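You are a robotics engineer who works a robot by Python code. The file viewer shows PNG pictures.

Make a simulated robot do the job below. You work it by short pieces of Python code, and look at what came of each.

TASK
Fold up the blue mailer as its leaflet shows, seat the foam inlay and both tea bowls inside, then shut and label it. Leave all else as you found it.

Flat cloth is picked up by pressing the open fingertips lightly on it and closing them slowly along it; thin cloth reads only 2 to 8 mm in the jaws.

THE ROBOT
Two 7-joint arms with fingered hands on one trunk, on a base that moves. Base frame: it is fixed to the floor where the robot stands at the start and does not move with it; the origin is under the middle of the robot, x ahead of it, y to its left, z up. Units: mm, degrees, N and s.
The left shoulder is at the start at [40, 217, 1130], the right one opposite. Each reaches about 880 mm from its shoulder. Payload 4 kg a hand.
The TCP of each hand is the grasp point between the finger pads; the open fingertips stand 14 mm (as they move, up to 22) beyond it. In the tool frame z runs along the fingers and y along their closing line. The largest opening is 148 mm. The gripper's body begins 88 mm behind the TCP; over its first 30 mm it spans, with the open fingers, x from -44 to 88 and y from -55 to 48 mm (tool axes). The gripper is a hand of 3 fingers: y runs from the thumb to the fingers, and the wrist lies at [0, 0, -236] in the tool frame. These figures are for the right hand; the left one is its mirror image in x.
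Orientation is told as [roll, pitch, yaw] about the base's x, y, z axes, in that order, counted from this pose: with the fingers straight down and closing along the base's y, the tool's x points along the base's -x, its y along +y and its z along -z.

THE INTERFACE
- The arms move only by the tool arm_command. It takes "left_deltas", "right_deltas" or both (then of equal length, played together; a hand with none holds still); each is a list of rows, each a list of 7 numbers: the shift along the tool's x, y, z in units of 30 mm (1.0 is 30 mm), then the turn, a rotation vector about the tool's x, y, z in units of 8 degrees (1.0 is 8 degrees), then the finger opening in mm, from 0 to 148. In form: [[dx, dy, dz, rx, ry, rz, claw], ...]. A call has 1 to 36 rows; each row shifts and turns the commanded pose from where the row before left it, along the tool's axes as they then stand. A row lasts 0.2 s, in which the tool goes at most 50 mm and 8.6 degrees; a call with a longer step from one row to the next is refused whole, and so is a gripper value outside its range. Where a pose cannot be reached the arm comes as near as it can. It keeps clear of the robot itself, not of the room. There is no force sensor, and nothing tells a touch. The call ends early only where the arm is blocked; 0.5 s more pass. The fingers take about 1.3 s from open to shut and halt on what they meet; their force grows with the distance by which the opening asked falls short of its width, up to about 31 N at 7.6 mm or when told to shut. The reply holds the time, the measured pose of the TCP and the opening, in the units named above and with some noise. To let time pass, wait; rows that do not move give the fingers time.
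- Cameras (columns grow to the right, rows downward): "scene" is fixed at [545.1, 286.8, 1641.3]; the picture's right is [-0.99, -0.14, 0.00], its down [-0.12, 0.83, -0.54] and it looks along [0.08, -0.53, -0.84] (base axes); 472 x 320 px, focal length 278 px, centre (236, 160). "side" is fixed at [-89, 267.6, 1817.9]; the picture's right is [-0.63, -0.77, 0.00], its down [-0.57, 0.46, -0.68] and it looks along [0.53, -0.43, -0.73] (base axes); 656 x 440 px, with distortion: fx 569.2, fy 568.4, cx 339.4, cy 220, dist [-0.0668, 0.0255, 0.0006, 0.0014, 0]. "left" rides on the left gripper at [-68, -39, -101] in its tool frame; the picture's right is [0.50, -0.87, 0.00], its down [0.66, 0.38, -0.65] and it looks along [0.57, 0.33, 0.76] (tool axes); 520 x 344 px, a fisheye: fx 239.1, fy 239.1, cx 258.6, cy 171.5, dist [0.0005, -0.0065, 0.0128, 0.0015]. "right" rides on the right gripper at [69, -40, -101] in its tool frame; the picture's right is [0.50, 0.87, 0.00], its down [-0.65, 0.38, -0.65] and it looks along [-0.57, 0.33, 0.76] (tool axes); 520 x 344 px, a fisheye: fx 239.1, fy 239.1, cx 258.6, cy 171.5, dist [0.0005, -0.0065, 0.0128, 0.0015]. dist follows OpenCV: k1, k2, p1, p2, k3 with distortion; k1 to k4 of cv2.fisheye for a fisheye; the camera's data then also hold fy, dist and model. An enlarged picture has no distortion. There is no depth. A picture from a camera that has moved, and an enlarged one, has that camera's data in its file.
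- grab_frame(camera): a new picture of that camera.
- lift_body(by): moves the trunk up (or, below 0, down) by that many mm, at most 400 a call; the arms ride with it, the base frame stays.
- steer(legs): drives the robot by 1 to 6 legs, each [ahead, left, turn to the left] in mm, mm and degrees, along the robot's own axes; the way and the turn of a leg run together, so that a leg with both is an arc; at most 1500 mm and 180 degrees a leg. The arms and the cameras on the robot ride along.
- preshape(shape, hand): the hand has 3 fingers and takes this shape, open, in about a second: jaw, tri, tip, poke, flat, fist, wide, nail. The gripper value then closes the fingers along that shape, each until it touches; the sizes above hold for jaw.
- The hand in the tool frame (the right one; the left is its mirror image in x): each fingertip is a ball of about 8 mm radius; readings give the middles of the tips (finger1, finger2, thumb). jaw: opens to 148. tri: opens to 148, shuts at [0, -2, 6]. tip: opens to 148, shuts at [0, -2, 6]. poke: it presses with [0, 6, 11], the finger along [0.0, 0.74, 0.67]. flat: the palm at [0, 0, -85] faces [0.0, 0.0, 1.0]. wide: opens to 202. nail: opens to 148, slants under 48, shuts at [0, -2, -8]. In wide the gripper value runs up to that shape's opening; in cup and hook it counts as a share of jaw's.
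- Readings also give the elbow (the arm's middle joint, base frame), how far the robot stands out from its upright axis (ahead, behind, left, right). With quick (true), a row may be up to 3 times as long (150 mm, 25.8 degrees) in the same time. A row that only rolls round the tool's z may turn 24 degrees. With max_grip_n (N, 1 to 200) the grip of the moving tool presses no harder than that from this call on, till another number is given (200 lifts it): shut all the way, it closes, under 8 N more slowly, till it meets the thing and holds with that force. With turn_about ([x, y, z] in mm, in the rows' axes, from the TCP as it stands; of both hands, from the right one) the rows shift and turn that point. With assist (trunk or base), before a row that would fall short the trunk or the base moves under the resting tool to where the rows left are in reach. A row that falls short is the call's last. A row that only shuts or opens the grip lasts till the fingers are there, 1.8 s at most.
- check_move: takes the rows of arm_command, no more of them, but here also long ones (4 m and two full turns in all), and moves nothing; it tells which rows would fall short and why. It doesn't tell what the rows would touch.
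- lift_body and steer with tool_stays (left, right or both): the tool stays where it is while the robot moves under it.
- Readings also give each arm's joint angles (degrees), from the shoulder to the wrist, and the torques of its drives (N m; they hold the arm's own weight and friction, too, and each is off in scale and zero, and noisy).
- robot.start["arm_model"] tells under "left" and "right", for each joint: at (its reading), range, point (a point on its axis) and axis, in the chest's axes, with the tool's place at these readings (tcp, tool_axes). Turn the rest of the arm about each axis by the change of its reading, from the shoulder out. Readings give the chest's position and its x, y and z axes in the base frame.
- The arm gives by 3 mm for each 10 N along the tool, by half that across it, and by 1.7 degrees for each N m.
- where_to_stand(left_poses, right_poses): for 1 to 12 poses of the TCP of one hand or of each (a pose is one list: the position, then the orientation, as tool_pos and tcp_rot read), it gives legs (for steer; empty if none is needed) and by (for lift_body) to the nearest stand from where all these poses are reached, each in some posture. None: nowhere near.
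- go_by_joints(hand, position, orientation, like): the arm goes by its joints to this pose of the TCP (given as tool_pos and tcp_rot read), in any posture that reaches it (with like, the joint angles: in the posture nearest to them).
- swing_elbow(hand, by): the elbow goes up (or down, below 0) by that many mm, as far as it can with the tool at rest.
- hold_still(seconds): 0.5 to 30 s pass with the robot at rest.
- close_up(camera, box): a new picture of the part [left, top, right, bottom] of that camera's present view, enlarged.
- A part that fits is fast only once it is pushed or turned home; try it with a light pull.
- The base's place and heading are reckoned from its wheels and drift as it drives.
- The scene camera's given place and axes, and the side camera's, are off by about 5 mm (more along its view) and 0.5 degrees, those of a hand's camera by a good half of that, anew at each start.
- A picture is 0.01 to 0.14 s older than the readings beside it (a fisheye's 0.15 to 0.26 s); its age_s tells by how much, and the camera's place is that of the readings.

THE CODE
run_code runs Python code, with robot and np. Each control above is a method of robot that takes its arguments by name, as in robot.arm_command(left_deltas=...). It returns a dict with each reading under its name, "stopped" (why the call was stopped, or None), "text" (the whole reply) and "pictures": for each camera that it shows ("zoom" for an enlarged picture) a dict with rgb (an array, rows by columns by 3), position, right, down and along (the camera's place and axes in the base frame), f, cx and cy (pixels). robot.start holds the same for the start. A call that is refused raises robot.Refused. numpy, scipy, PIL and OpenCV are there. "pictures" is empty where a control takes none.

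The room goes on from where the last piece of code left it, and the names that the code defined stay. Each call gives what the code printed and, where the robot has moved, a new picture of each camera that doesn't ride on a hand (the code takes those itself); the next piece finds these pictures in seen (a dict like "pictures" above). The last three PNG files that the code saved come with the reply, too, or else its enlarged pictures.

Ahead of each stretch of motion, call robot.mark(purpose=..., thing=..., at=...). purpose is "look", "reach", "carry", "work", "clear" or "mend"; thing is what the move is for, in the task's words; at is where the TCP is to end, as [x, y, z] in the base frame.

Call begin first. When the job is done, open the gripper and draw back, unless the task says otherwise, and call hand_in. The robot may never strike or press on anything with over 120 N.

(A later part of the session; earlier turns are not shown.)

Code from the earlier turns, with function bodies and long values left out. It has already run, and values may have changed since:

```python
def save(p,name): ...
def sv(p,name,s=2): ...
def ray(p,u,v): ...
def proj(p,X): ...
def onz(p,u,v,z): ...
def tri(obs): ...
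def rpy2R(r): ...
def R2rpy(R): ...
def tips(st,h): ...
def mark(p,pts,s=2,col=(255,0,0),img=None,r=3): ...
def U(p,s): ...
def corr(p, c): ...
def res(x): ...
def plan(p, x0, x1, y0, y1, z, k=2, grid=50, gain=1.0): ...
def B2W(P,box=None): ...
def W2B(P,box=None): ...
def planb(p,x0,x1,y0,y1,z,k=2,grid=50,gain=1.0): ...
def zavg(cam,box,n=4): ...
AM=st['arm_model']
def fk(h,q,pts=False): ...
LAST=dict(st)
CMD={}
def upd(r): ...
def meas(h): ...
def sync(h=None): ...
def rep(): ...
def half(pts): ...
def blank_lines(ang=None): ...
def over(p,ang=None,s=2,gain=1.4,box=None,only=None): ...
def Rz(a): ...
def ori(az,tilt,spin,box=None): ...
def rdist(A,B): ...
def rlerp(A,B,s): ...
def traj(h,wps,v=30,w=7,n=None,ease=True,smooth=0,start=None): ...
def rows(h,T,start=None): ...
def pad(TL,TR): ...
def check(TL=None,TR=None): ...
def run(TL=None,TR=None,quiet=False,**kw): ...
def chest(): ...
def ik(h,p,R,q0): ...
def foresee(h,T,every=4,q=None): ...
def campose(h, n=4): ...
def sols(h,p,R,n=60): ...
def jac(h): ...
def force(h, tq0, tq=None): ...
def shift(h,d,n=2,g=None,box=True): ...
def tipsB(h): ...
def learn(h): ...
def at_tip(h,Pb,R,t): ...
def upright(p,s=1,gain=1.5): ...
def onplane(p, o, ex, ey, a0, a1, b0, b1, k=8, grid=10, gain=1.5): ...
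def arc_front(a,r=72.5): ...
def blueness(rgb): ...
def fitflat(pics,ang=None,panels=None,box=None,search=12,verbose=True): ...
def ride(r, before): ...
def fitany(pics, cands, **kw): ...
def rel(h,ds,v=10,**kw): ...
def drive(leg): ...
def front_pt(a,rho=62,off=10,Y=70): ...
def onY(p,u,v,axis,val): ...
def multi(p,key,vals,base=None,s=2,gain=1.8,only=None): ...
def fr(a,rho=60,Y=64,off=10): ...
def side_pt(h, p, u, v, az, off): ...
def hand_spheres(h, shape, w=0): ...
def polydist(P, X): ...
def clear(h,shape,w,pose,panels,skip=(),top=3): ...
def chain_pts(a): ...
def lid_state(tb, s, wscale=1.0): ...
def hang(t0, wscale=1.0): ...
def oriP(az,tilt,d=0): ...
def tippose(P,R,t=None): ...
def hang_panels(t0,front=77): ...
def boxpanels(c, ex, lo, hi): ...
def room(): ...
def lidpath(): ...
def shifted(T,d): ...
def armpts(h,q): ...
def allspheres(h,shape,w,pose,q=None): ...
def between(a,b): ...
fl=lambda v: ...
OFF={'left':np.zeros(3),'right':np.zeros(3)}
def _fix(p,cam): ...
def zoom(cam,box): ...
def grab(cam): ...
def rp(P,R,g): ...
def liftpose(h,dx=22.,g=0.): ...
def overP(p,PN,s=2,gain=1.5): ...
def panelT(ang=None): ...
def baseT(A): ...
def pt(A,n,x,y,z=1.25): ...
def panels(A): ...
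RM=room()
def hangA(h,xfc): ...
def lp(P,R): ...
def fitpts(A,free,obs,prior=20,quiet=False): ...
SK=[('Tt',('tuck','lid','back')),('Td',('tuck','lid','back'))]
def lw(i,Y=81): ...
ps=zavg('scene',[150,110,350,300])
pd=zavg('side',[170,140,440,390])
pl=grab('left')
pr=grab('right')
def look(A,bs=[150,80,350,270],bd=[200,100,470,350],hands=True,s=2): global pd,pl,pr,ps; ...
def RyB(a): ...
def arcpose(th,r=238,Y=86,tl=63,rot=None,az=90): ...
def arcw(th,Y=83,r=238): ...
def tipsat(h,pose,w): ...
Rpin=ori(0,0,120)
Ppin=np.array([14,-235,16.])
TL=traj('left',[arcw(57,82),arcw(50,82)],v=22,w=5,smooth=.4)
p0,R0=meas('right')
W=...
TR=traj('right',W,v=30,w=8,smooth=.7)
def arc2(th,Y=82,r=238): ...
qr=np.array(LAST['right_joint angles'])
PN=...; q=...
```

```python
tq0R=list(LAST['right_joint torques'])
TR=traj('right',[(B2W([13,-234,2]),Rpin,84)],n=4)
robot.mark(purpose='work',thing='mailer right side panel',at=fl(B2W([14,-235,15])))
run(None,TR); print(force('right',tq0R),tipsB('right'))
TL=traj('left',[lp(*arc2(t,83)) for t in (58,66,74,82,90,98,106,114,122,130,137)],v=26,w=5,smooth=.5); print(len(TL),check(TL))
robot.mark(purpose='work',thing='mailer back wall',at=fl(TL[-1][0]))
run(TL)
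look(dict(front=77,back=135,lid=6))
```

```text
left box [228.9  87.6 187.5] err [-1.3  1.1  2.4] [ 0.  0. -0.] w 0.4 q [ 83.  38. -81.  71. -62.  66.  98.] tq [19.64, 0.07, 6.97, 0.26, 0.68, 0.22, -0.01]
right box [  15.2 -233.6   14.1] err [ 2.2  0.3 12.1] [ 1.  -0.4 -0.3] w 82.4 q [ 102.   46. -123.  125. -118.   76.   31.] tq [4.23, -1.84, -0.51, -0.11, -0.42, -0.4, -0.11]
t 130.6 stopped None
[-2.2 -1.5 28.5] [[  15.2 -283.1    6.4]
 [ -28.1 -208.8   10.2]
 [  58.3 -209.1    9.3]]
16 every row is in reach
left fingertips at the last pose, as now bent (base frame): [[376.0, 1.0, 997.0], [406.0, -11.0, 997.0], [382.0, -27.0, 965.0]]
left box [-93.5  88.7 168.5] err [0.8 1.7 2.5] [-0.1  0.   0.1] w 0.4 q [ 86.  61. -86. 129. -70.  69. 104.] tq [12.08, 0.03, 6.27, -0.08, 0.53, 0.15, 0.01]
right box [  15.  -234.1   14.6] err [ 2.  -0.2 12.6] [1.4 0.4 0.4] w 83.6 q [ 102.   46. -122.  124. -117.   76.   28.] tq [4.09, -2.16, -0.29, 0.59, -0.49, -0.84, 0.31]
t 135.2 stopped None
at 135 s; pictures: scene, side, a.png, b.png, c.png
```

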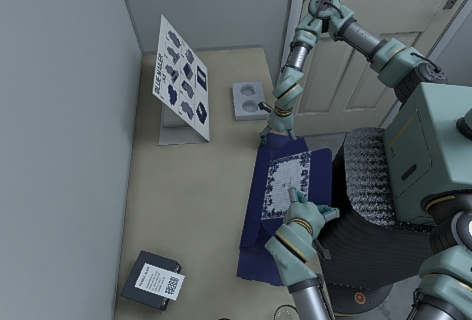

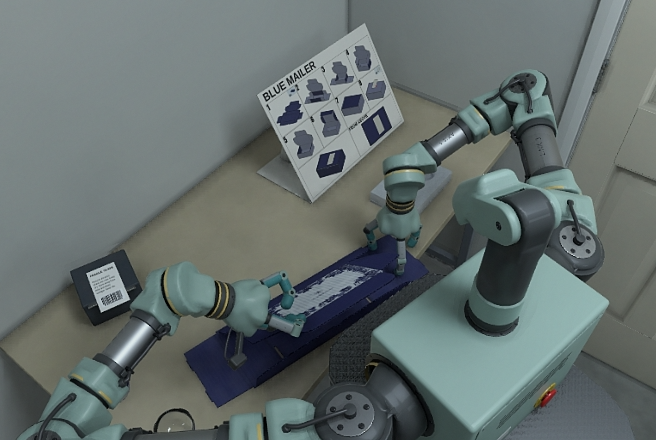

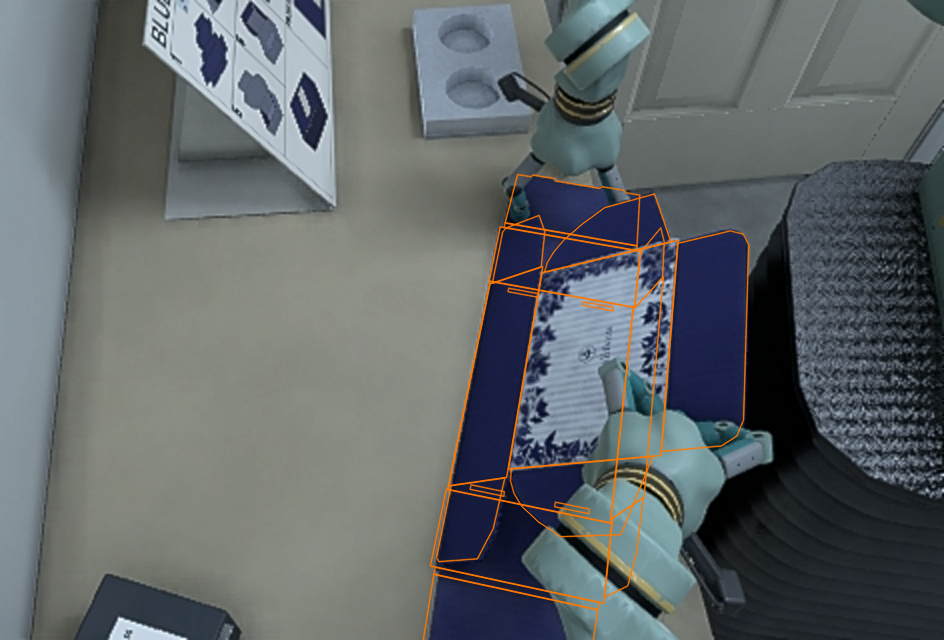

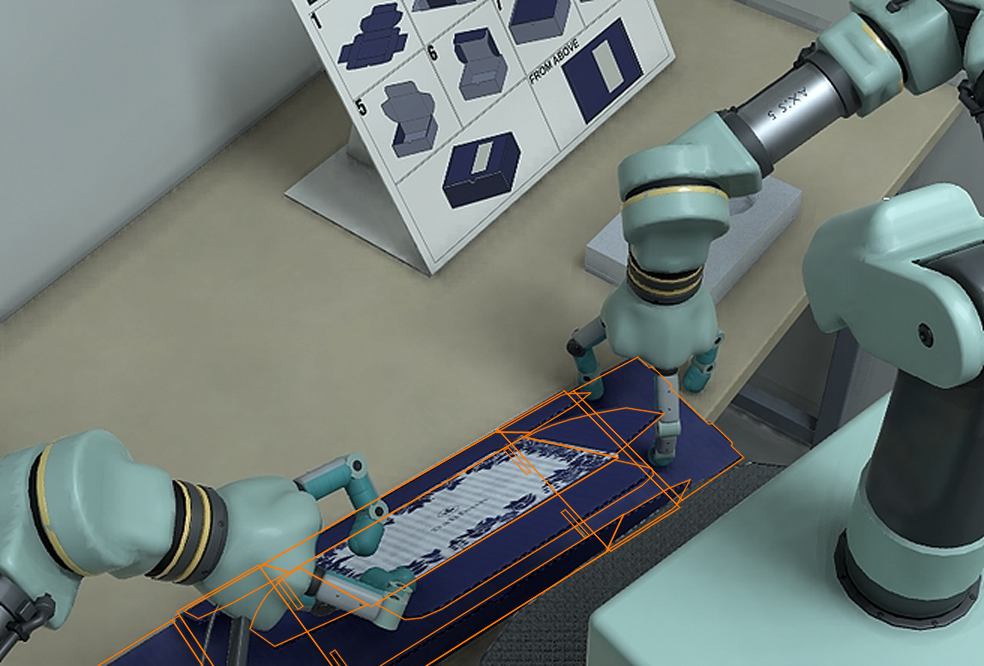

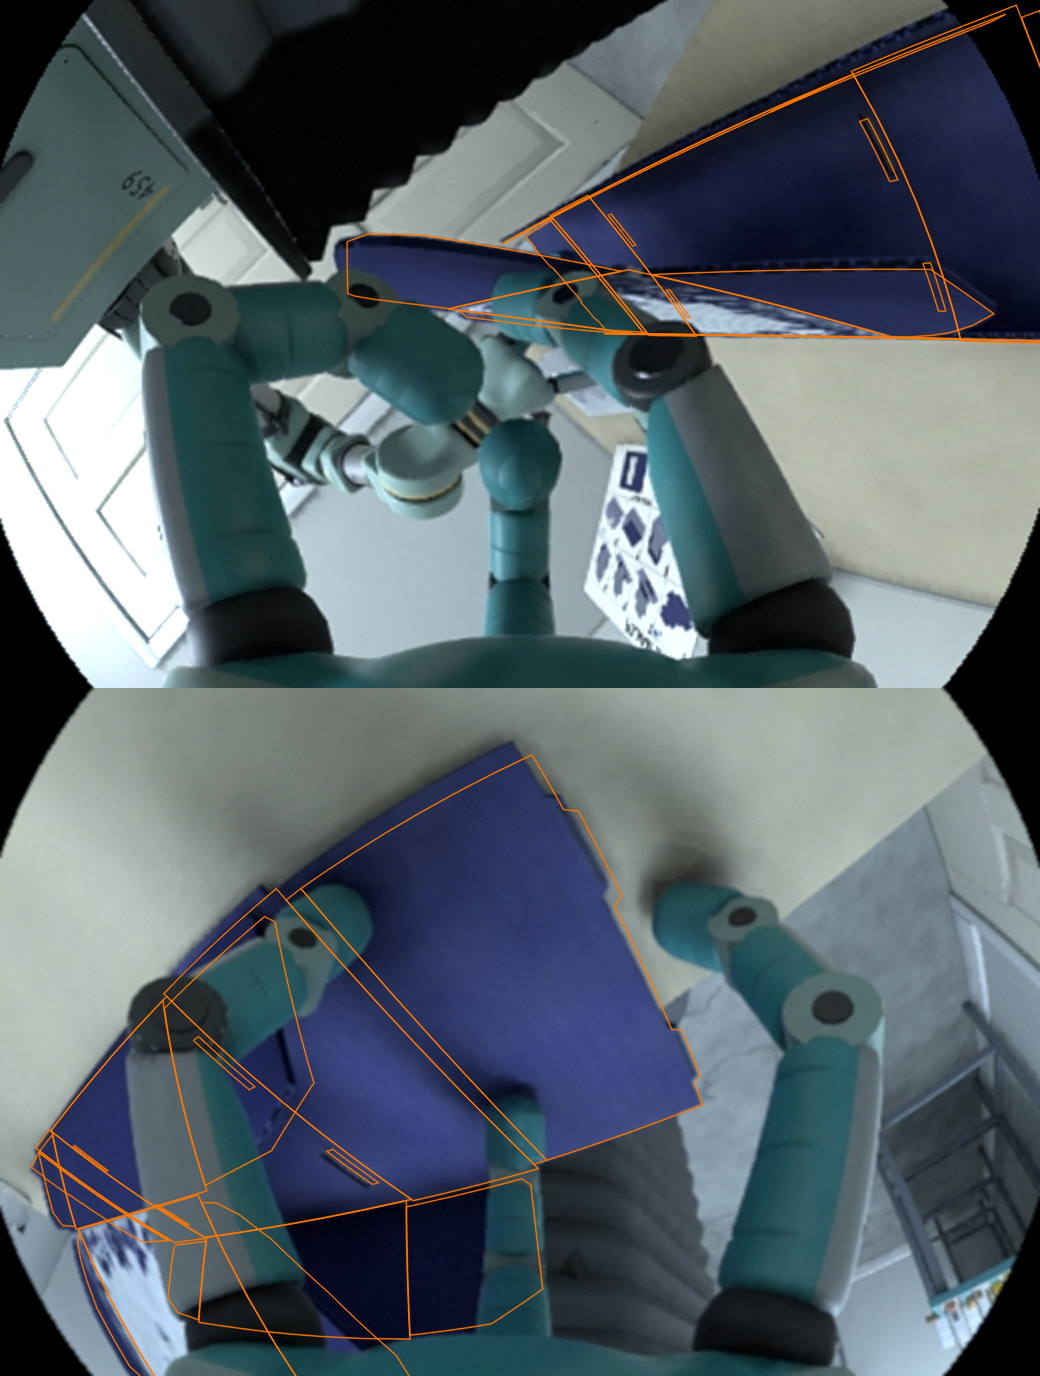

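```python
ul=U(pl,2)
for uv in ((318,262),(380,205),(450,155),(520,110),(560,75)):
    o,d=ray(*ul(*uv)); print(o.round(0),[ (o+d*(y-o[1])/d[1]).round(0) for y in (-60,-133,-200)])
ur=U(pr,2)
for uv in ((675,1125-688),(700,1220-688),(715,1290-688)):
    o,d=ray(*ur(*uv)); print('R',o.round(0),[ (o+d*(x-o[0])/d[0]).round(0) for x in (300,250)])
us=U(ps,2)
for uv in ((790,215),(800,400),(830,450)):
    print('S',[onz(*us(*uv),z).round(0) for z in (990,1010,1030)])
```

```text
[ 360.   97. 1006.] [array([326., -60., 997.]), array([ 311., -133.,  994.]), array([ 297., -200.,  990.])]
[ 360.   97. 1006.] [array([326., -60., 969.]), array([ 311., -133.,  952.]), array([ 297., -200.,  937.])]
[ 360.   97. 1006.] [array([329., -60., 938.]), array([ 314., -133.,  907.]), array([ 301., -200.,  878.])]
[ 360.   97. 1006.] [array([332., -60., 904.]), array([ 318., -133.,  857.]), array([ 306., -200.,  814.])]
[ 360.   97. 1006.] [array([329., -60., 878.]), array([ 315., -133.,  818.]), array([ 302., -200.,  763.])]
R [ 542. -396.  917.] [array([ 300., -350.,  748.]), array([ 250., -340.,  713.])]
R [ 542. -396.  917.] [array([ 300., -352.,  813.]), array([ 250., -343.,  792.])]
R [ 542. -396.  917.] [array([ 300., -353.,  854.]), array([ 250., -344.,  841.])]
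S [array([ 287., -227.,  990.]), array([ 295., -212., 1010.]), array([ 302., -196., 1030.])]
S [array([291., -47., 990.]), array([ 298.,  -37., 1010.]), array([ 306.,  -26., 1030.])]
S [array([271.,  -9., 990.]), array([ 279.,    1., 1010.]), array([ 287.,   10., 1030.])]
at 135 s; pictures: none, as the robot has not moved
```

```python
W=[lp(*arc2(144,83))+(10,)]
T1=traj('left',W,v=10,w=5,n=4)
W=[lp(*arc2(t,83)) for t in (137,129,121,113,105,97,89,82)]+[lp(*arc2(76,92)),lp(*arc2(73,120)),lp([146,190,205],oriP(90,55)),lp([135,225,130],oriP(90,48))]
T2=traj('left',W,v=30,w=5,smooth=.6,start=T1[-1])
T=T1+T2; print(len(T),check(T))
PN=panels(dict(front=77,back=78,lid=-1))
for p,R,g in T2[-11:]: print(W2B(p).round(0),clear('left','poke',0,(p+OFF['left'],R),PN,SK,2),clear('left','poke',0,(p,R),RM,(),1))
```

```text
22 every row is in reach
left fingertips at the last pose, as now bent (base frame): [[608.0, 123.0, 964.0], [640.0, 122.0, 964.0], [623.0, 101.0, 932.0]]
[ 62.  88. 240.] [(19.9, 'Am', 'tuck'), (51.0, 'Ad', 'lid')] [(219.4, 'Tm', 'table')]
[ 91.  88. 240.] [(-1.0, 'Am', 'tuck'), (27.9, 'Tm', 'lid')] [(219.7, 'Tm', 'table')]
[119.  91. 237.] [(-0.7, 'Ad', 'tuck'), (5.4, 'Tm', 'lid')] [(205.5, 'body', 'disp0')]
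[139. 107. 233.] [(11.6, 'Td', 'dL'), (17.2, 'Tm', 'lid')] [(188.4, 'Tp', 'disp0')]
[147. 133. 227.] [(20.9, 'Td', 'dL'), (38.2, 'Bd', 'tuck')] [(172.5, 'Tp', 'disp0')]
[148. 160. 218.] [(23.4, 'Td', 'dL'), (61.5, 'Bd', 'tuck')] [(157.1, 'Tp', 'disp0')]
[148. 187. 208.] [(24.7, 'Tt', 'dL'), (84.4, 'Bd', 'lid')] [(142.5, 'Tp', 'label')]
[145. 204. 187.] [(29.1, 'Tt', 'dL'), (97.5, 'Bd', 'lid')] [(122.3, 'Tm', 'label')]
[141. 216. 161.] [(40.2, 'Tt', 'dL'), (106.3, 'Tt', 'eBL')] [(101.3, 'Tm', 'label')]
[138. 225. 142.] [(48.9, 'Tt', 'dL'), (93.3, 'Tt', 'eBL')] [(87.5, 'Tm', 'label')]
[137. 229. 133.] [(53.0, 'Tt', 'dL'), (87.3, 'Tt', 'eBL')] [(81.8, 'Tm', 'label')]
at 135 s; pictures: scene, side
```

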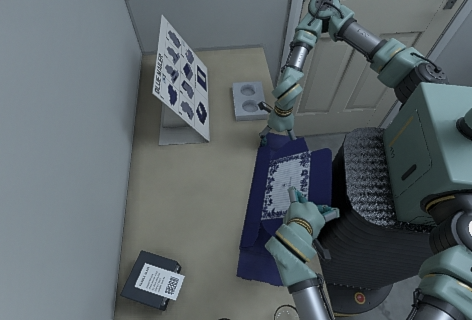

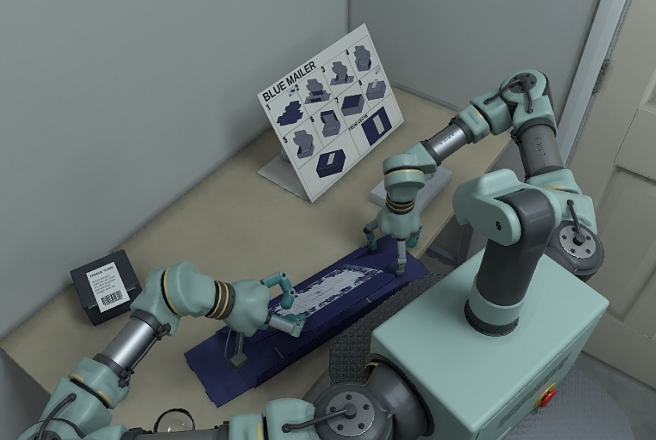

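```python
W=[lp(*arc2(t,83)) for t in (137,129,121,113,105,97,89,82)]+[lp(*arc2(76,86)),lp(*arc2(72,89))]
T2=traj('left',W,v=30,w=5,smooth=.6,start=T1[-1])
robot.mark(purpose='work',thing='mailer back wall',at=fl(T2[-1][0]))
run(T1+[T1[-1]]+T2)
look(dict(front=77,back=78,lid=0))
```

```text
left box [152.8  93.6 230.8] err [ 1.3 -0.1  1.6] [-0.1  0.1 -0. ] w 0.4 q [ 86.  46. -81.  86. -62.  70.  99.] tq [17.38, 0.42, 7.56, 0.22, 0.67, 0.06, 0.01]
right box [  16.1 -234.5   15. ] err [ 3.1 -0.7 13. ] [1.5 0.2 0.7] w 84.6 q [ 102.   46. -123.  124. -117.   76.   29.] tq [3.52, -2.4, -0.03, 0.72, -0.07, -0.8, 0.48]
t 139.2 stopped None
at 139 s; pictures: scene, side, a.png, b.png, c.png
```

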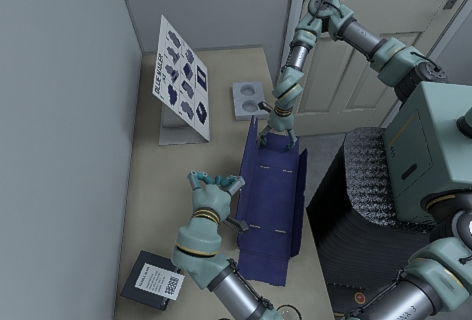

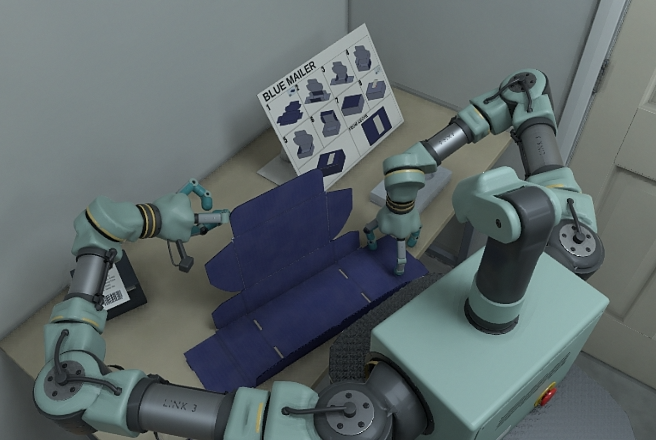

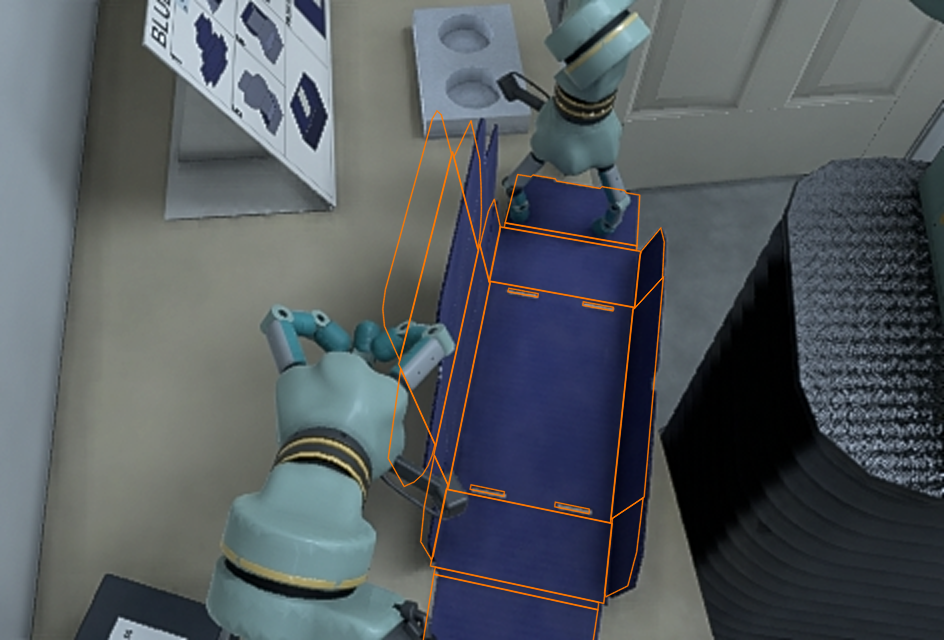

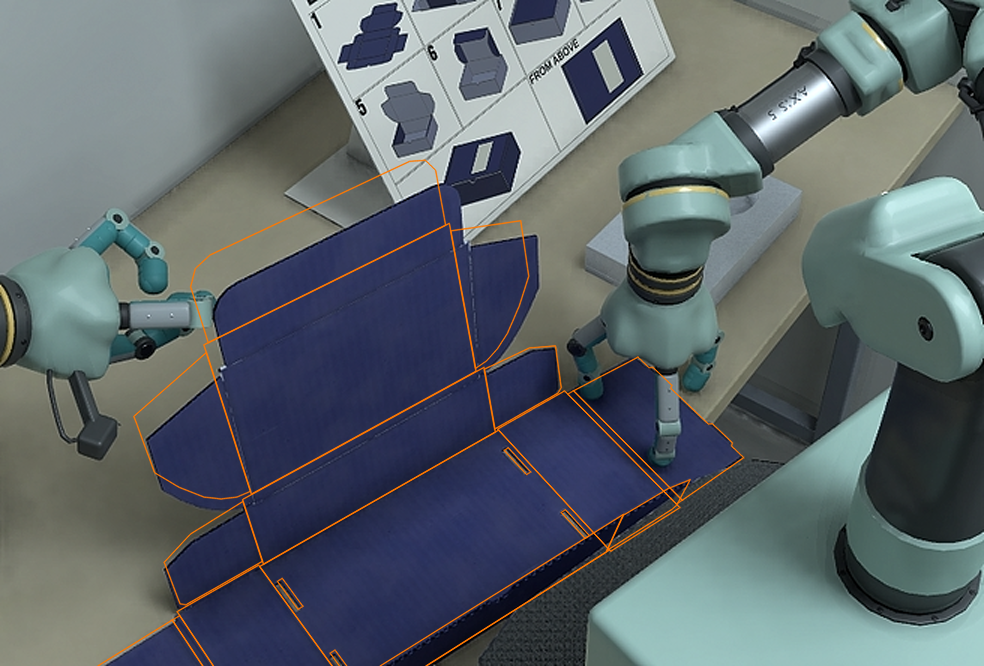

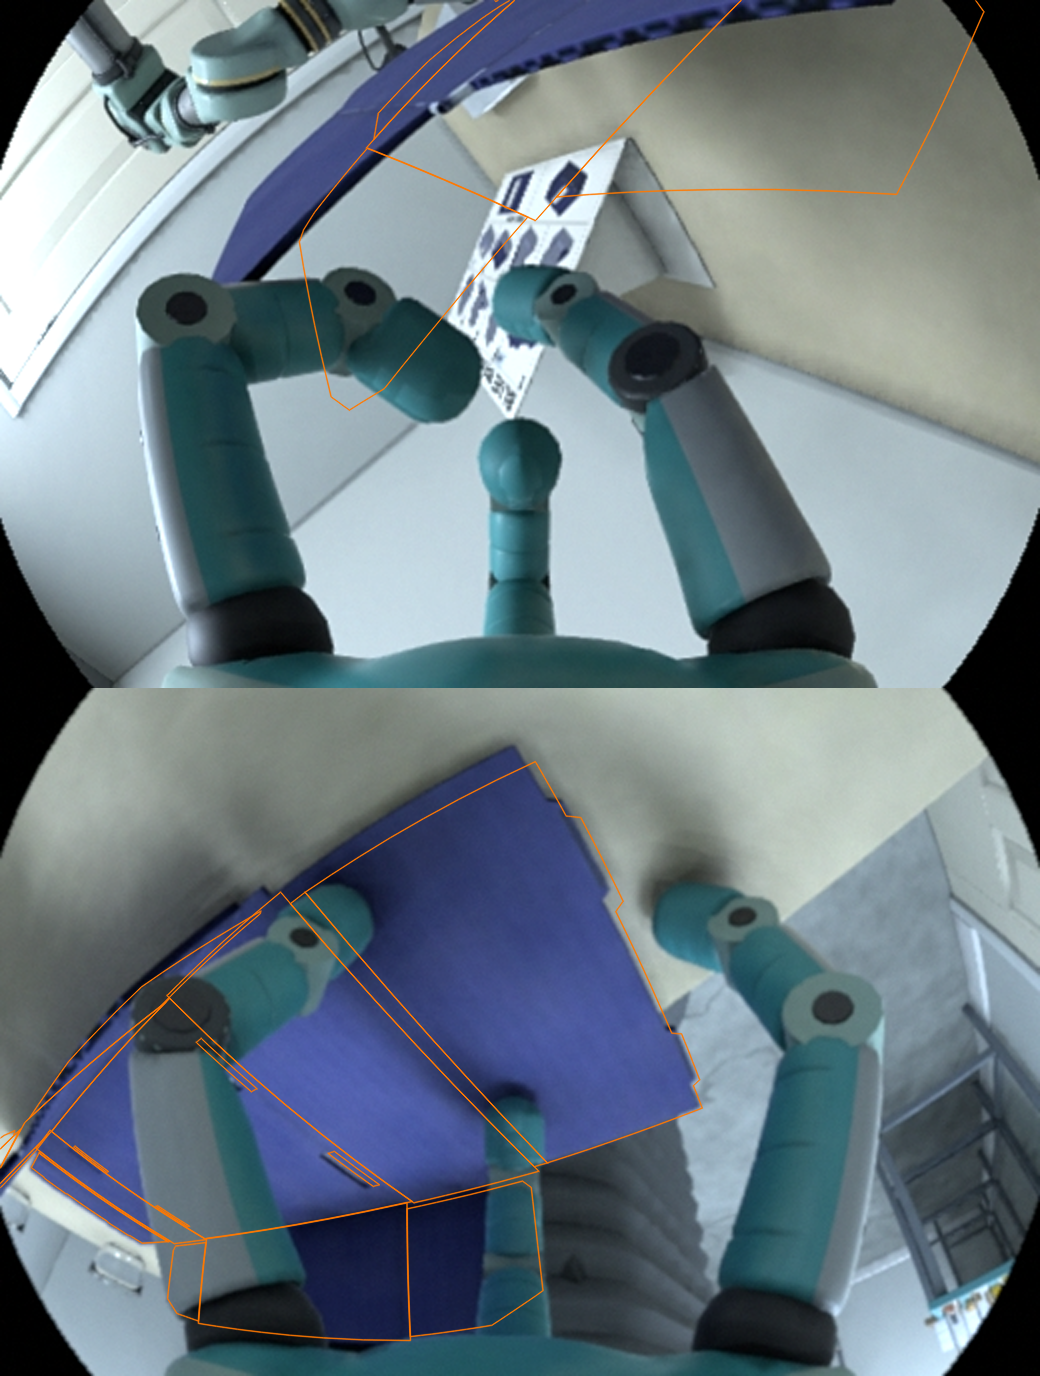

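```python
u=U(pd,1.5); us=U(ps,2)
obs=[(('eBR',131,-187),u(556,348)),(('dR',269,-170.5),u(538,235)),(('eBL',131,187),u(165,565)),(('dL',269,170.5),u(146,440)),(('lid',298,106.5),u(219,372)),(('lid',149.5,106.5),u(252,503)),(('eFR',-131,-187),us(662,228)),(('eFL',-131,187),us(632,590)),(('dR',269,-170.5),us(496,124))]
A=fitpts(dict(front=77,back=81,lid=5,tuck=0),['front','back','lid','tuck'],obs)
ST=dict(front=75.5,back=80.5,lid=6,tuck=0)
def earpt(k,phi,h,d,A=None,off=7.5):
    A=dict(A or ST); A[k]=phi; sx=-1 if k[1]=='F' else 1; sy=1 if k[2]=='L' else -1
    return pt(A,k,sx*(76.5+h),sy*(114.5+d),-off),A
def stroke(h,k,phis,azs,tls,ds,hh=42,d=57,shape='poke',w=0,A0=None,q=None,show=True):
    out=[]; q=np.array(LAST[h+'_joint angles']) if q is None else q
    for phi,az,tl,dd in zip(phis,azs,tls,ds):
        P,A=earpt(k,phi,hh,d,A0); R=oriP(az,tl,dd); pose=tippose(P,R); out.append((P,R))
        if phi<0: A[k]=0
        q,e,el=ik(h,pose[0],R,q)
        if show: print(phi,P.round(0),q.round(0),round(e,1),clear(h,shape,w,pose,panels(A),[('Tt',(k,))],4))
    return out,q
S1,q=stroke('left','eBL',[-12,0,20,45,70,90,110,125,138],[70,70,75,85,95,105,112,118,122],[45]*9,[0]*9)
ST2=dict(ST,eBL=75)
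S2,q=stroke('left','eFL',[-12,0,20,45,70,90,110,125,138],[103,103,100,95,90,85,80,76,74],[45]*9,[0]*9,A0=ST2,q=q)
```

```text
{'front': 73.4, 'back': 81.4, 'lid': 6.4, 'tuck': 0.0} res mm [1.3 0.7 0.7 4.  5.  5.1 1.5 3.3 1.9]
-12 [104. 168.  39.] [ 78.  42. -91.  70. -78.  94.  57.] 0.0 [(8.4, 'Bd', 'eBL'), (28.2, 'Td', 'table'), (36.4, 'Tt', 'sL'), (40.5, 'Bd', 'dL')]
0 [ 92. 171.  41.] [ 78.  44. -91.  74. -78.  93.  59.] 0.0 [(1.3, 'Td', 'eBL'), (30.1, 'Td', 'table'), (32.2, 'Td', 'sL'), (35.2, 'Td', 'aL')]
20 [ 72. 171.  45.] [ 76.  50. -89.  84. -77.  85.  70.] 0.0 [(3.1, 'Td', 'eBL'), (24.5, 'Am', 'dL'), (31.0, 'Td', 'sL'), (31.2, 'Td', 'aL')]
45 [ 50. 161.  48.] [ 73.  56. -86.  98. -78.  71.  89.] 0.1 [(4.6, 'Td', 'eBL'), (8.8, 'Am', 'dL'), (34.7, 'Td', 'sL'), (35.3, 'Td', 'aL')]
70 [ 34. 142.  51.] [ 72.  60. -86. 110. -83.  58. 111.] 0.1 [(-6.0, 'Am', 'dL'), (5.6, 'Td', 'eBL'), (35.9, 'Ad', 'back'), (37.4, 'Td', 'sL')]
90 [ 27. 123.  52.] [ 71.  62. -86. 120. -96.  49. 137.] 0.0 [(0.4, 'Am', 'dL'), (6.0, 'Td', 'eBL'), (31.5, 'Ad', 'back'), (33.4, 'Am', 'lid')]
110 [ 28. 103.  52.] [  70.   60.  -86.  125. -112.   46.  158.] 0.1 [(4.0, 'Am', 'dL'), (6.2, 'Td', 'eBL'), (23.0, 'Am', 'lid'), (24.6, 'cam', 'eFL')]
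125 [32. 89. 51.] [  63.   58.  -79.  128. -126.   52.  172.] 0.2 [(3.2, 'Am', 'dL'), (6.1, 'Td', 'eBL'), (14.9, 'Am', 'lid'), (18.7, 'cam', 'eFL')]
138 [39. 78. 50.] [  51.   53.  -63.  130. -136.   65.  172.] 0.1 [(-0.9, 'Am', 'dL'), (5.8, 'Td', 'eBL'), (6.1, 'Am', 'lid'), (16.5, 'Ad', 'back')]
-12 [-107.  168.   37.] [ 63.  82. -91. 138. -97.  41. 132.] 0.1 [(6.2, 'Ad', 'eFL'), (25.7, 'Td', 'table'), (35.9, 'Td', 'sL'), (40.4, 'Td', 'aL')]
0 [-95. 172.  40.] [ 64.  81. -90. 136. -95.  42. 130.] 0.0 [(0.4, 'Td', 'eFL'), (28.6, 'Td', 'table'), (31.9, 'Td', 'sL'), (34.8, 'Td', 'aL')]
20 [-76. 171.  45.] [ 66.  78. -89. 132. -90.  47. 123.] 0.0 [(2.6, 'Td', 'eFL'), (31.2, 'Td', 'sL'), (31.6, 'Td', 'aL'), (31.8, 'Td', 'bL')]
45 [-54. 161.  50.] [ 69.  73. -88. 126. -86.  53. 116.] 0.0 [(4.6, 'Td', 'eFL'), (36.8, 'Td', 'sL'), (37.4, 'Td', 'aL'), (38.8, 'Tm', 'bL')]
70 [-38. 142.  55.] [ 71.  67. -87. 122. -85.  57. 112.] 0.0 [(5.9, 'Td', 'eFL'), (25.1, 'Ad', 'eBL'), (35.6, 'Bd', 'front'), (41.0, 'Td', 'sL')]
90 [-32. 123.  56.] [ 72.  63. -87. 120. -84.  61. 108.] 0.0 [(6.2, 'Td', 'eFL'), (19.2, 'Ad', 'eBL'), (30.0, 'Bd', 'front'), (42.6, 'Td', 'sL')]
110 [-32. 103.  56.] [ 73.  58. -88. 118. -84.  63. 105.] 0.0 [(6.1, 'Td', 'eFL'), (25.3, 'Bd', 'front'), (27.6, 'Ad', 'eBL'), (42.5, 'Td', 'sL')]
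125 [-37.  89.  55.] [ 73.  55. -88. 117. -84.  65. 103.] 0.0 [(5.6, 'Td', 'eFL'), (21.6, 'Bd', 'front'), (28.8, 'Tm', 'eBL'), (41.2, 'Td', 'base')]
138 [-44.  78.  53.] [ 73.  54. -89. 118. -84.  65. 103.] 0.0 [(4.9, 'Td', 'eFL'), (15.9, 'Bd', 'front'), (30.4, 'Tp', 'eBL'), (39.5, 'Td', 'base')]
at 139 s; pictures: none, as the robot has not moved
```

```python
ST=dict(front=74,back=81.4,lid=6.4,tuck=0)
q0=np.array([73,56,-86,98,-78,71,89.])
for phi in (0,45,70,90,115,138):
    res=[]
    for az in (70,85,100,115):
      for tl in (35,45,55):
        for dd in (-45,-30,-15,0,15,30,45):
            P,A=earpt('eBL',phi,42,57); R=oriP(az,tl,dd); pose=tippose(P,R)
            c=clear('left','poke',0,pose,panels(A),[('Tt',('eBL',)),('Td',('eBL',))],2)
            res.append((c[0][0],az,tl,dd,c[0][1:]))
    res.sort(reverse=True); print(phi,res[:7])
```

```text
0 [(12.1, 100, 55, -45, ('Tm', 'eBL')), (11.8, 85, 55, -45, ('Bt', 'eBL')), (11.8, 70, 55, -30, ('Bt', 'eBL')), (11.8, 70, 35, -15, ('Bt', 'eBL')), (11.7, 70, 45, 0, ('Bt', 'eBL')), (11.4, 85, 35, -30, ('Bt', 'eBL')), (11.3, 70, 55, -45, ('Am', 'dL'))]
45 [(18.8, 70, 55, 30, ('Bd', 'eBL')), (18.0, 70, 55, 15, ('Bd', 'eBL')), (17.2, 70, 55, 45, ('Tm', 'eBL')), (16.8, 70, 45, 30, ('Bd', 'eBL')), (16.4, 70, 45, 45, ('Tm', 'eBL')), (15.4, 85, 55, 30, ('Tm', 'eBL')), (15.4, 85, 55, 15, ('Bd', 'eBL'))]
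70 [(21.8, 70, 55, 45, ('Bd', 'eBL')), (21.4, 100, 55, -45, ('Ad', 'eBL')), (21.0, 85, 55, 30, ('Bd', 'eBL')), (20.4, 115, 55, -45, ('Bd', 'eBL')), (20.2, 85, 55, 45, ('Tm', 'eBL')), (19.8, 85, 55, -45, ('Ad', 'eBL')), (18.7, 70, 45, 45, ('Bd', 'eBL'))]
90 [(23.0, 85, 55, 45, ('Bd', 'eBL')), (22.8, 115, 55, -30, ('Ad', 'eBL')), (22.5, 100, 55, 30, ('Bd', 'eBL')), (22.1, 115, 55, -45, ('Ad', 'eBL')), (21.6, 100, 55, 45, ('Tm', 'eBL')), (20.4, 100, 55, -45, ('Ad', 'eBL')), (20.0, 100, 55, -30, ('Ad', 'eBL'))]
115 [(24.0, 115, 55, 45, ('Bd', 'eBL')), (21.4, 115, 55, 30, ('Am', 'dL')), (20.7, 115, 45, 45, ('Bd', 'eBL')), (20.4, 115, 55, -45, ('Ad', 'eBL')), (20.4, 100, 55, 45, ('Ad', 'eBL')), (18.5, 100, 55, -45, ('Ad', 'eBL')), (17.7, 115, 35, 45, ('Bd', 'eBL'))]
138 [(16.4, 115, 55, -45, ('Tm', 'eBL')), (15.5, 115, 45, -45, ('Ad', 'eBL')), (14.0, 115, 55, 45, ('Ad', 'eBL')), (13.9, 115, 55, -30, ('Am', 'lid')), (13.1, 115, 35, -45, ('Ad', 'eBL')), (12.6, 115, 45, 45, ('Am', 'dL')), (9.6, 100, 45, -45, ('Tm', 'eBL'))]
at 139 s; pictures: none, as the robot has not moved
```

```python
PH=[-14,0,20,45,70,90,110,125,138]
S1,q=stroke('left','eBL',PH,[78,78,80,86,98,108,113,116,118],[55]*9,[-32,-32,-34,-38,-40,-40,-40,-40,-40])
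ST2=dict(ST,eBL=75)
S2,q=stroke('left','eFL',PH,[100,100,98,95,90,85,80,76,74],[50,50,50,48,46,44,42,40,40],[0]*9,A0=ST2,q=q)
W=[lp(*arc2(71,125)),lp([148,190,200],oriP(88,57,-8)),lp([138,205,110],oriP(82,55,-22)),lp([116,178,50],oriP(78,55,-32))]+[lp(P,R)+(16,) for P,R in S1]
T=traj('left',W,v=36,w=7,smooth=.6); print(len(T),check(T))
for p,R,g in T[:13]: print(W2B(p).round(0),clear('left','poke',0,(p+OFF['left'],R),panels(ST),SK,2),clear('left','poke',0,(p,R),RM,(),2))
for p,R,g in T[13::3]: print(clear('left','poke',0,(p,R),RM,(),2))
```

```text
-14 [105. 168.  39.] [ 64.  44. -70.  69. -82.  97.  28.] 0.0 [(5.6, 'Bd', 'eBL'), (26.6, 'Td', 'table'), (33.7, 'Am', 'dL'), (37.3, 'Tt', 'sL')]
0 [ 91. 171.  41.] [ 63.  46. -69.  73. -82.  96.  30.] 0.0 [(3.3, 'Td', 'eBL'), (23.6, 'Am', 'dL'), (28.6, 'Td', 'table'), (32.5, 'Td', 'sL')]
20 [ 72. 171.  44.] [ 60.  50. -67.  81. -81.  91.  34.] 0.0 [(5.1, 'Td', 'eBL'), (6.0, 'Am', 'dL'), (30.0, 'Td', 'sL'), (31.0, 'Td', 'aL')]
45 [ 49. 161.  48.] [ 54.  55. -62.  93. -80.  80.  44.] 0.0 [(3.5, 'Am', 'dL'), (6.2, 'Td', 'eBL'), (32.6, 'cam', 'table'), (33.4, 'Td', 'sL')]
70 [ 33. 142.  50.] [ 46.  60. -57. 109. -84.  63.  65.] 0.0 [(6.3, 'Td', 'eBL'), (23.9, 'Am', 'dL'), (32.3, 'cam', 'bL'), (34.2, 'cam', 'table')]
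90 [ 26. 123.  51.] [ 42.  62. -55. 119. -96.  51.  89.] 0.2 [(6.1, 'Td', 'eBL'), (32.0, 'Bm', 'eFL'), (32.6, 'Am', 'dL'), (32.6, 'cam', 'bL')]
110 [ 27. 103.  51.] [  41.   60.  -57.  124. -109.   48.  105.] 0.0 [(5.3, 'Td', 'eBL'), (30.3, 'Bm', 'eFL'), (31.6, 'Bm', 'front'), (32.6, 'cam', 'bL')]
125 [32. 89. 51.] [  41.   58.  -57.  126. -118.   48.  115.] 0.1 [(4.4, 'Td', 'eBL'), (20.5, 'cam', 'eFL'), (29.7, 'Am', 'dL'), (29.7, 'Am', 'lid')]
138 [39. 78. 49.] [  41.   55.  -57.  126. -124.   49.  121.] 0.0 [(3.3, 'Td', 'eBL'), (20.1, 'cam', 'eFL'), (23.3, 'Am', 'lid'), (24.7, 'Am', 'dL')]
-14 [-109.  168.   35.] [ 21.  80. -46. 134. -89.  47. 116.] 0.0 [(4.3, 'Ad', 'eFL'), (22.4, 'Td', 'table'), (36.0, 'Td', 'sL'), (39.8, 'Td', 'aL')]
0 [-96. 172.  39.] [ 23.  79. -46. 132. -88.  50. 115.] 0.0 [(0.2, 'Td', 'eFL'), (26.1, 'Td', 'table'), (30.4, 'Td', 'sL'), (33.0, 'Td', 'aL')]
20 [-77. 171.  45.] [ 27.  75. -45. 128. -88.  57. 111.] 0.0 [(2.5, 'Td', 'eFL'), (29.3, 'Td', 'sL'), (29.7, 'Td', 'aL'), (30.0, 'Td', 'bL')]
45 [-55. 161.  51.] [ 34.  69. -47. 125. -93.  66. 112.] 0.0 [(4.7, 'Td', 'eFL'), (36.2, 'Td', 'sL'), (36.8, 'Td', 'aL'), (37.8, 'Tm', 'bL')]
70 [-39. 142.  56.] [ 42.  63. -50. 122. -97.  75. 110.] 0.1 [(5.9, 'Td', 'eFL'), (26.9, 'Ad', 'eBL'), (36.9, 'Bd', 'front'), (41.5, 'Td', 'sL')]
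90 [-33. 123.  57.] [  47.   58.  -53.  120. -101.   81.  108.] 0.0 [(6.3, 'Td', 'eFL'), (21.6, 'Ad', 'eBL'), (31.0, 'Bd', 'front'), (44.1, 'Td', 'sL')]
110 [-34. 103.  57.] [  51.   53.  -56.  120. -103.   86.  107.] 0.0 [(6.1, 'Td', 'eFL'), (26.5, 'Bd', 'front'), (30.7, 'Ad', 'eBL'), (44.8, 'Td', 'sL')]
125 [-38.  89.  56.] [  54.   50.  -59.  120. -106.   89.  107.] 0.0 [(5.7, 'Td', 'eFL'), (22.7, 'Bd', 'front'), (30.3, 'Tm', 'eBL'), (44.1, 'Td', 'base')]
138 [-45.  78.  54.] [  54.   49.  -60.  120. -106.   89.  107.] 0.0 [(5.0, 'Td', 'eFL'), (17.0, 'Bd', 'front'), (32.2, 'Tp', 'eBL'), (42.2, 'Td', 'base')]
21 every row is in reach
left fingertips at the last pose, as now bent (base frame): [[487.0, -18.0, 870.0], [515.0, -18.0, 888.0], [518.0, -40.0, 851.0]]
[153. 106. 229.] [(9.1, 'Bm', 'tuck'), (34.7, 'Bd', 'lid')] [(180.3, 'Tp', 'disp0'), (180.3, 'Tp', 'disp1')]
[154. 131. 225.] [(32.9, 'Bm', 'tuck'), (44.1, 'Bd', 'lid')] [(168.1, 'Tp', 'disp0'), (168.1, 'Tp', 'disp1')]
[153. 163. 214.] [(44.4, 'Bd', 'dL'), (65.1, 'Bd', 'tuck')] [(148.0, 'Tp', 'disp0'), (148.0, 'Tp', 'disp1')]
[150. 190. 198.] [(41.2, 'Bd', 'dL'), (90.4, 'Bd', 'lid')] [(127.9, 'Tm', 'disp0'), (127.9, 'Tm', 'disp1')]
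[147. 200. 168.] [(40.0, 'Bd', 'dL'), (102.9, 'Bd', 'lid')] [(99.6, 'Tp', 'label'), (102.6, 'Tm', 'disp0')]
[143. 206. 135.] [(48.0, 'Bd', 'dL'), (84.4, 'Tt', 'eBL')] [(71.3, 'Tp', 'label'), (78.8, 'Tp', 'disp0')]
[137. 204. 103.] [(51.1, 'Bd', 'dL'), (58.5, 'Tt', 'eBL')] [(48.8, 'Tp', 'label'), (56.2, 'cam', 'bowl0_0')]
[127. 192.  73.] [(32.0, 'Tt', 'eBL'), (52.3, 'Ad', 'dL')] [(37.0, 'body', 'label'), (41.0, 'cam', 'bowl0_0')]
[116. 180.  51.] [(16.1, 'Bd', 'eBL'), (35.7, 'Td', 'table')] [(34.7, 'body', 'label'), (35.0, 'Td', 'table')]
[106. 174.  43.] [(8.0, 'Bd', 'eBL'), (28.3, 'Td', 'table')] [(27.6, 'Td', 'table'), (43.9, 'body', 'label')]
[ 92. 175.  44.] [(-2.9, 'Tt', 'eBL'), (20.9, 'Am', 'dL')] [(28.4, 'Td', 'table'), (48.7, 'cam', 'bowl0_1')]
[ 77. 175.  46.] [(-10.1, 'Td', 'eBL'), (7.7, 'Am', 'dL')] [(30.2, 'cam', 'table'), (48.8, 'cam', 'bowl0_0')]
[ 63. 170.  48.] [(-4.5, 'Am', 'dL'), (-2.3, 'Tm', 'eBL')] [(31.3, 'cam', 'table'), (53.2, 'cam', 'bowl0_0')]
[(32.2, 'cam', 'table'), (54.1, 'cam', 'bowl1_0')]
[(34.4, 'cam', 'table'), (57.8, 'cam', 'bowl1_0')]
[(33.1, 'cam', 'table'), (92.9, 'wrist', 'bowl1_0')]
at 139 s; pictures: scene, side
```

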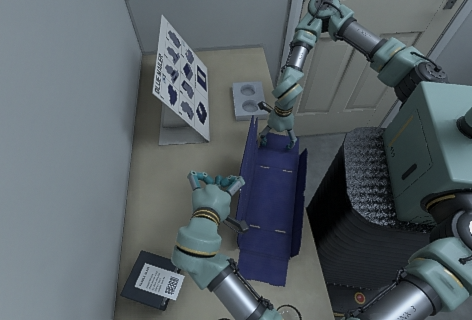

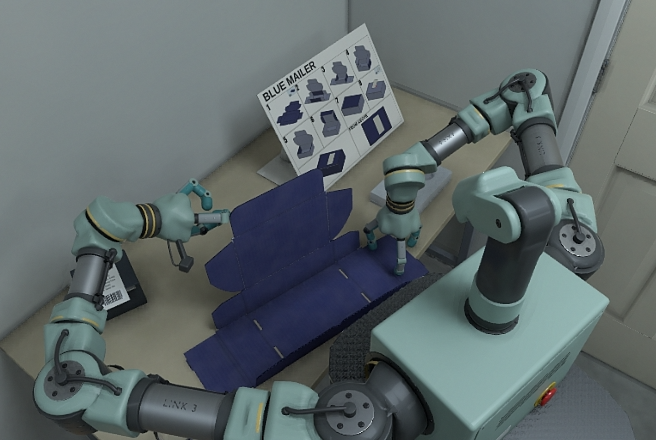

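```python
S1,q=stroke('left','eBL',PH,[80,80,82,90,100,108,113,116,118],[56,56,57,57,55,54,53,52,52],[-32,-32,-36,-42,-42,-40,-40,-40,-40],hh=38,d=58)
W=[lp(*arc2(71,125)),lp([146,190,200],oriP(88,57,-8)),lp([132,203,110],oriP(84,56,-22)),lp([115,178,48],oriP(80,56,-32))]
T1=traj('left',W+[lp(*S1[0])+(14,)],v=36,w=7,smooth=.6)
T2=traj('left',[lp(P,R) for P,R in S1[1:]],v=15,w=7,smooth=.4,start=T1[-1])
robot.mark(purpose='reach',thing='mailer back-left ear',at=fl(T1[-1][0]))
run(T1)
look(ST)
```

```text
-14 [104. 169.  35.] [ 62.  44. -68.  70. -82.  95.  30.] 0.0 [(5.7, 'Bd', 'eBL'), (20.8, 'cam', 'table'), (33.9, 'Tt', 'sL'), (35.9, 'Am', 'dL')]
0 [ 91. 172.  38.] [ 61.  47. -67.  74. -81.  94.  32.] 0.0 [(3.1, 'Td', 'eBL'), (22.9, 'cam', 'table'), (26.1, 'Am', 'dL'), (28.4, 'Td', 'sL')]
20 [ 71. 172.  41.] [ 57.  51. -65.  81. -79.  89.  33.] 0.0 [(5.0, 'Td', 'eBL'), (8.5, 'Am', 'dL'), (21.4, 'cam', 'table'), (25.5, 'Td', 'sL')]
45 [ 48. 162.  44.] [ 50.  56. -59.  96. -79.  76.  43.] 0.0 [(6.1, 'Td', 'eBL'), (10.9, 'Am', 'dL'), (22.2, 'cam', 'table'), (29.5, 'Td', 'sL')]
70 [ 31. 143.  47.] [ 44.  61. -56. 110. -85.  60.  66.] 0.0 [(6.3, 'Td', 'eBL'), (27.7, 'cam', 'bL'), (27.8, 'Am', 'dL'), (29.6, 'cam', 'table')]
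90 [ 25. 123.  47.] [ 42.  62. -56. 119. -98.  51.  90.] 0.1 [(6.1, 'Td', 'eBL'), (29.8, 'Bm', 'eFL'), (31.3, 'cam', 'bL'), (33.6, 'Am', 'dL')]
110 [ 25. 103.  47.] [  43.   60.  -58.  125. -112.   50.  107.] 0.0 [(5.4, 'Td', 'eBL'), (28.6, 'Bm', 'eFL'), (29.7, 'Bm', 'front'), (33.6, 'cam', 'bL')]
125 [30. 88. 47.] [  43.   57.  -58.  127. -121.   52.  117.] 0.1 [(4.5, 'Td', 'eBL'), (19.9, 'cam', 'eFL'), (29.1, 'Am', 'lid'), (29.3, 'Am', 'dL')]
138 [37. 77. 46.] [  43.   55.  -59.  127. -127.   54.  123.] 0.0 [(3.4, 'Td', 'eBL'), (19.9, 'cam', 'eFL'), (22.4, 'Am', 'lid'), (25.4, 'Am', 'dL')]
left box [108.2 172.9  39.6] err [ 0.8 -0.1  2.1] [-0.2 -0.   0.1] w 0.4 q [ 70.  46. -83.  71. -69.  88.  28.] tq [16.96, 3.34, 6.82, 0.88, 0.78, 0.38, 0.04]
right box [  16.2 -234.4   15.1] err [ 3.2 -0.6 13.1] [1.5 0.1 0.7] w 84.3 q [ 102.   46. -123.  124. -117.   76.   29.] tq [3.92, -2.76, -0.38, 1.46, 0.11, -0.73, 0.39]
t 141.8 stopped None
at 142 s; pictures: scene, side, a.png, b.png, c.png
```

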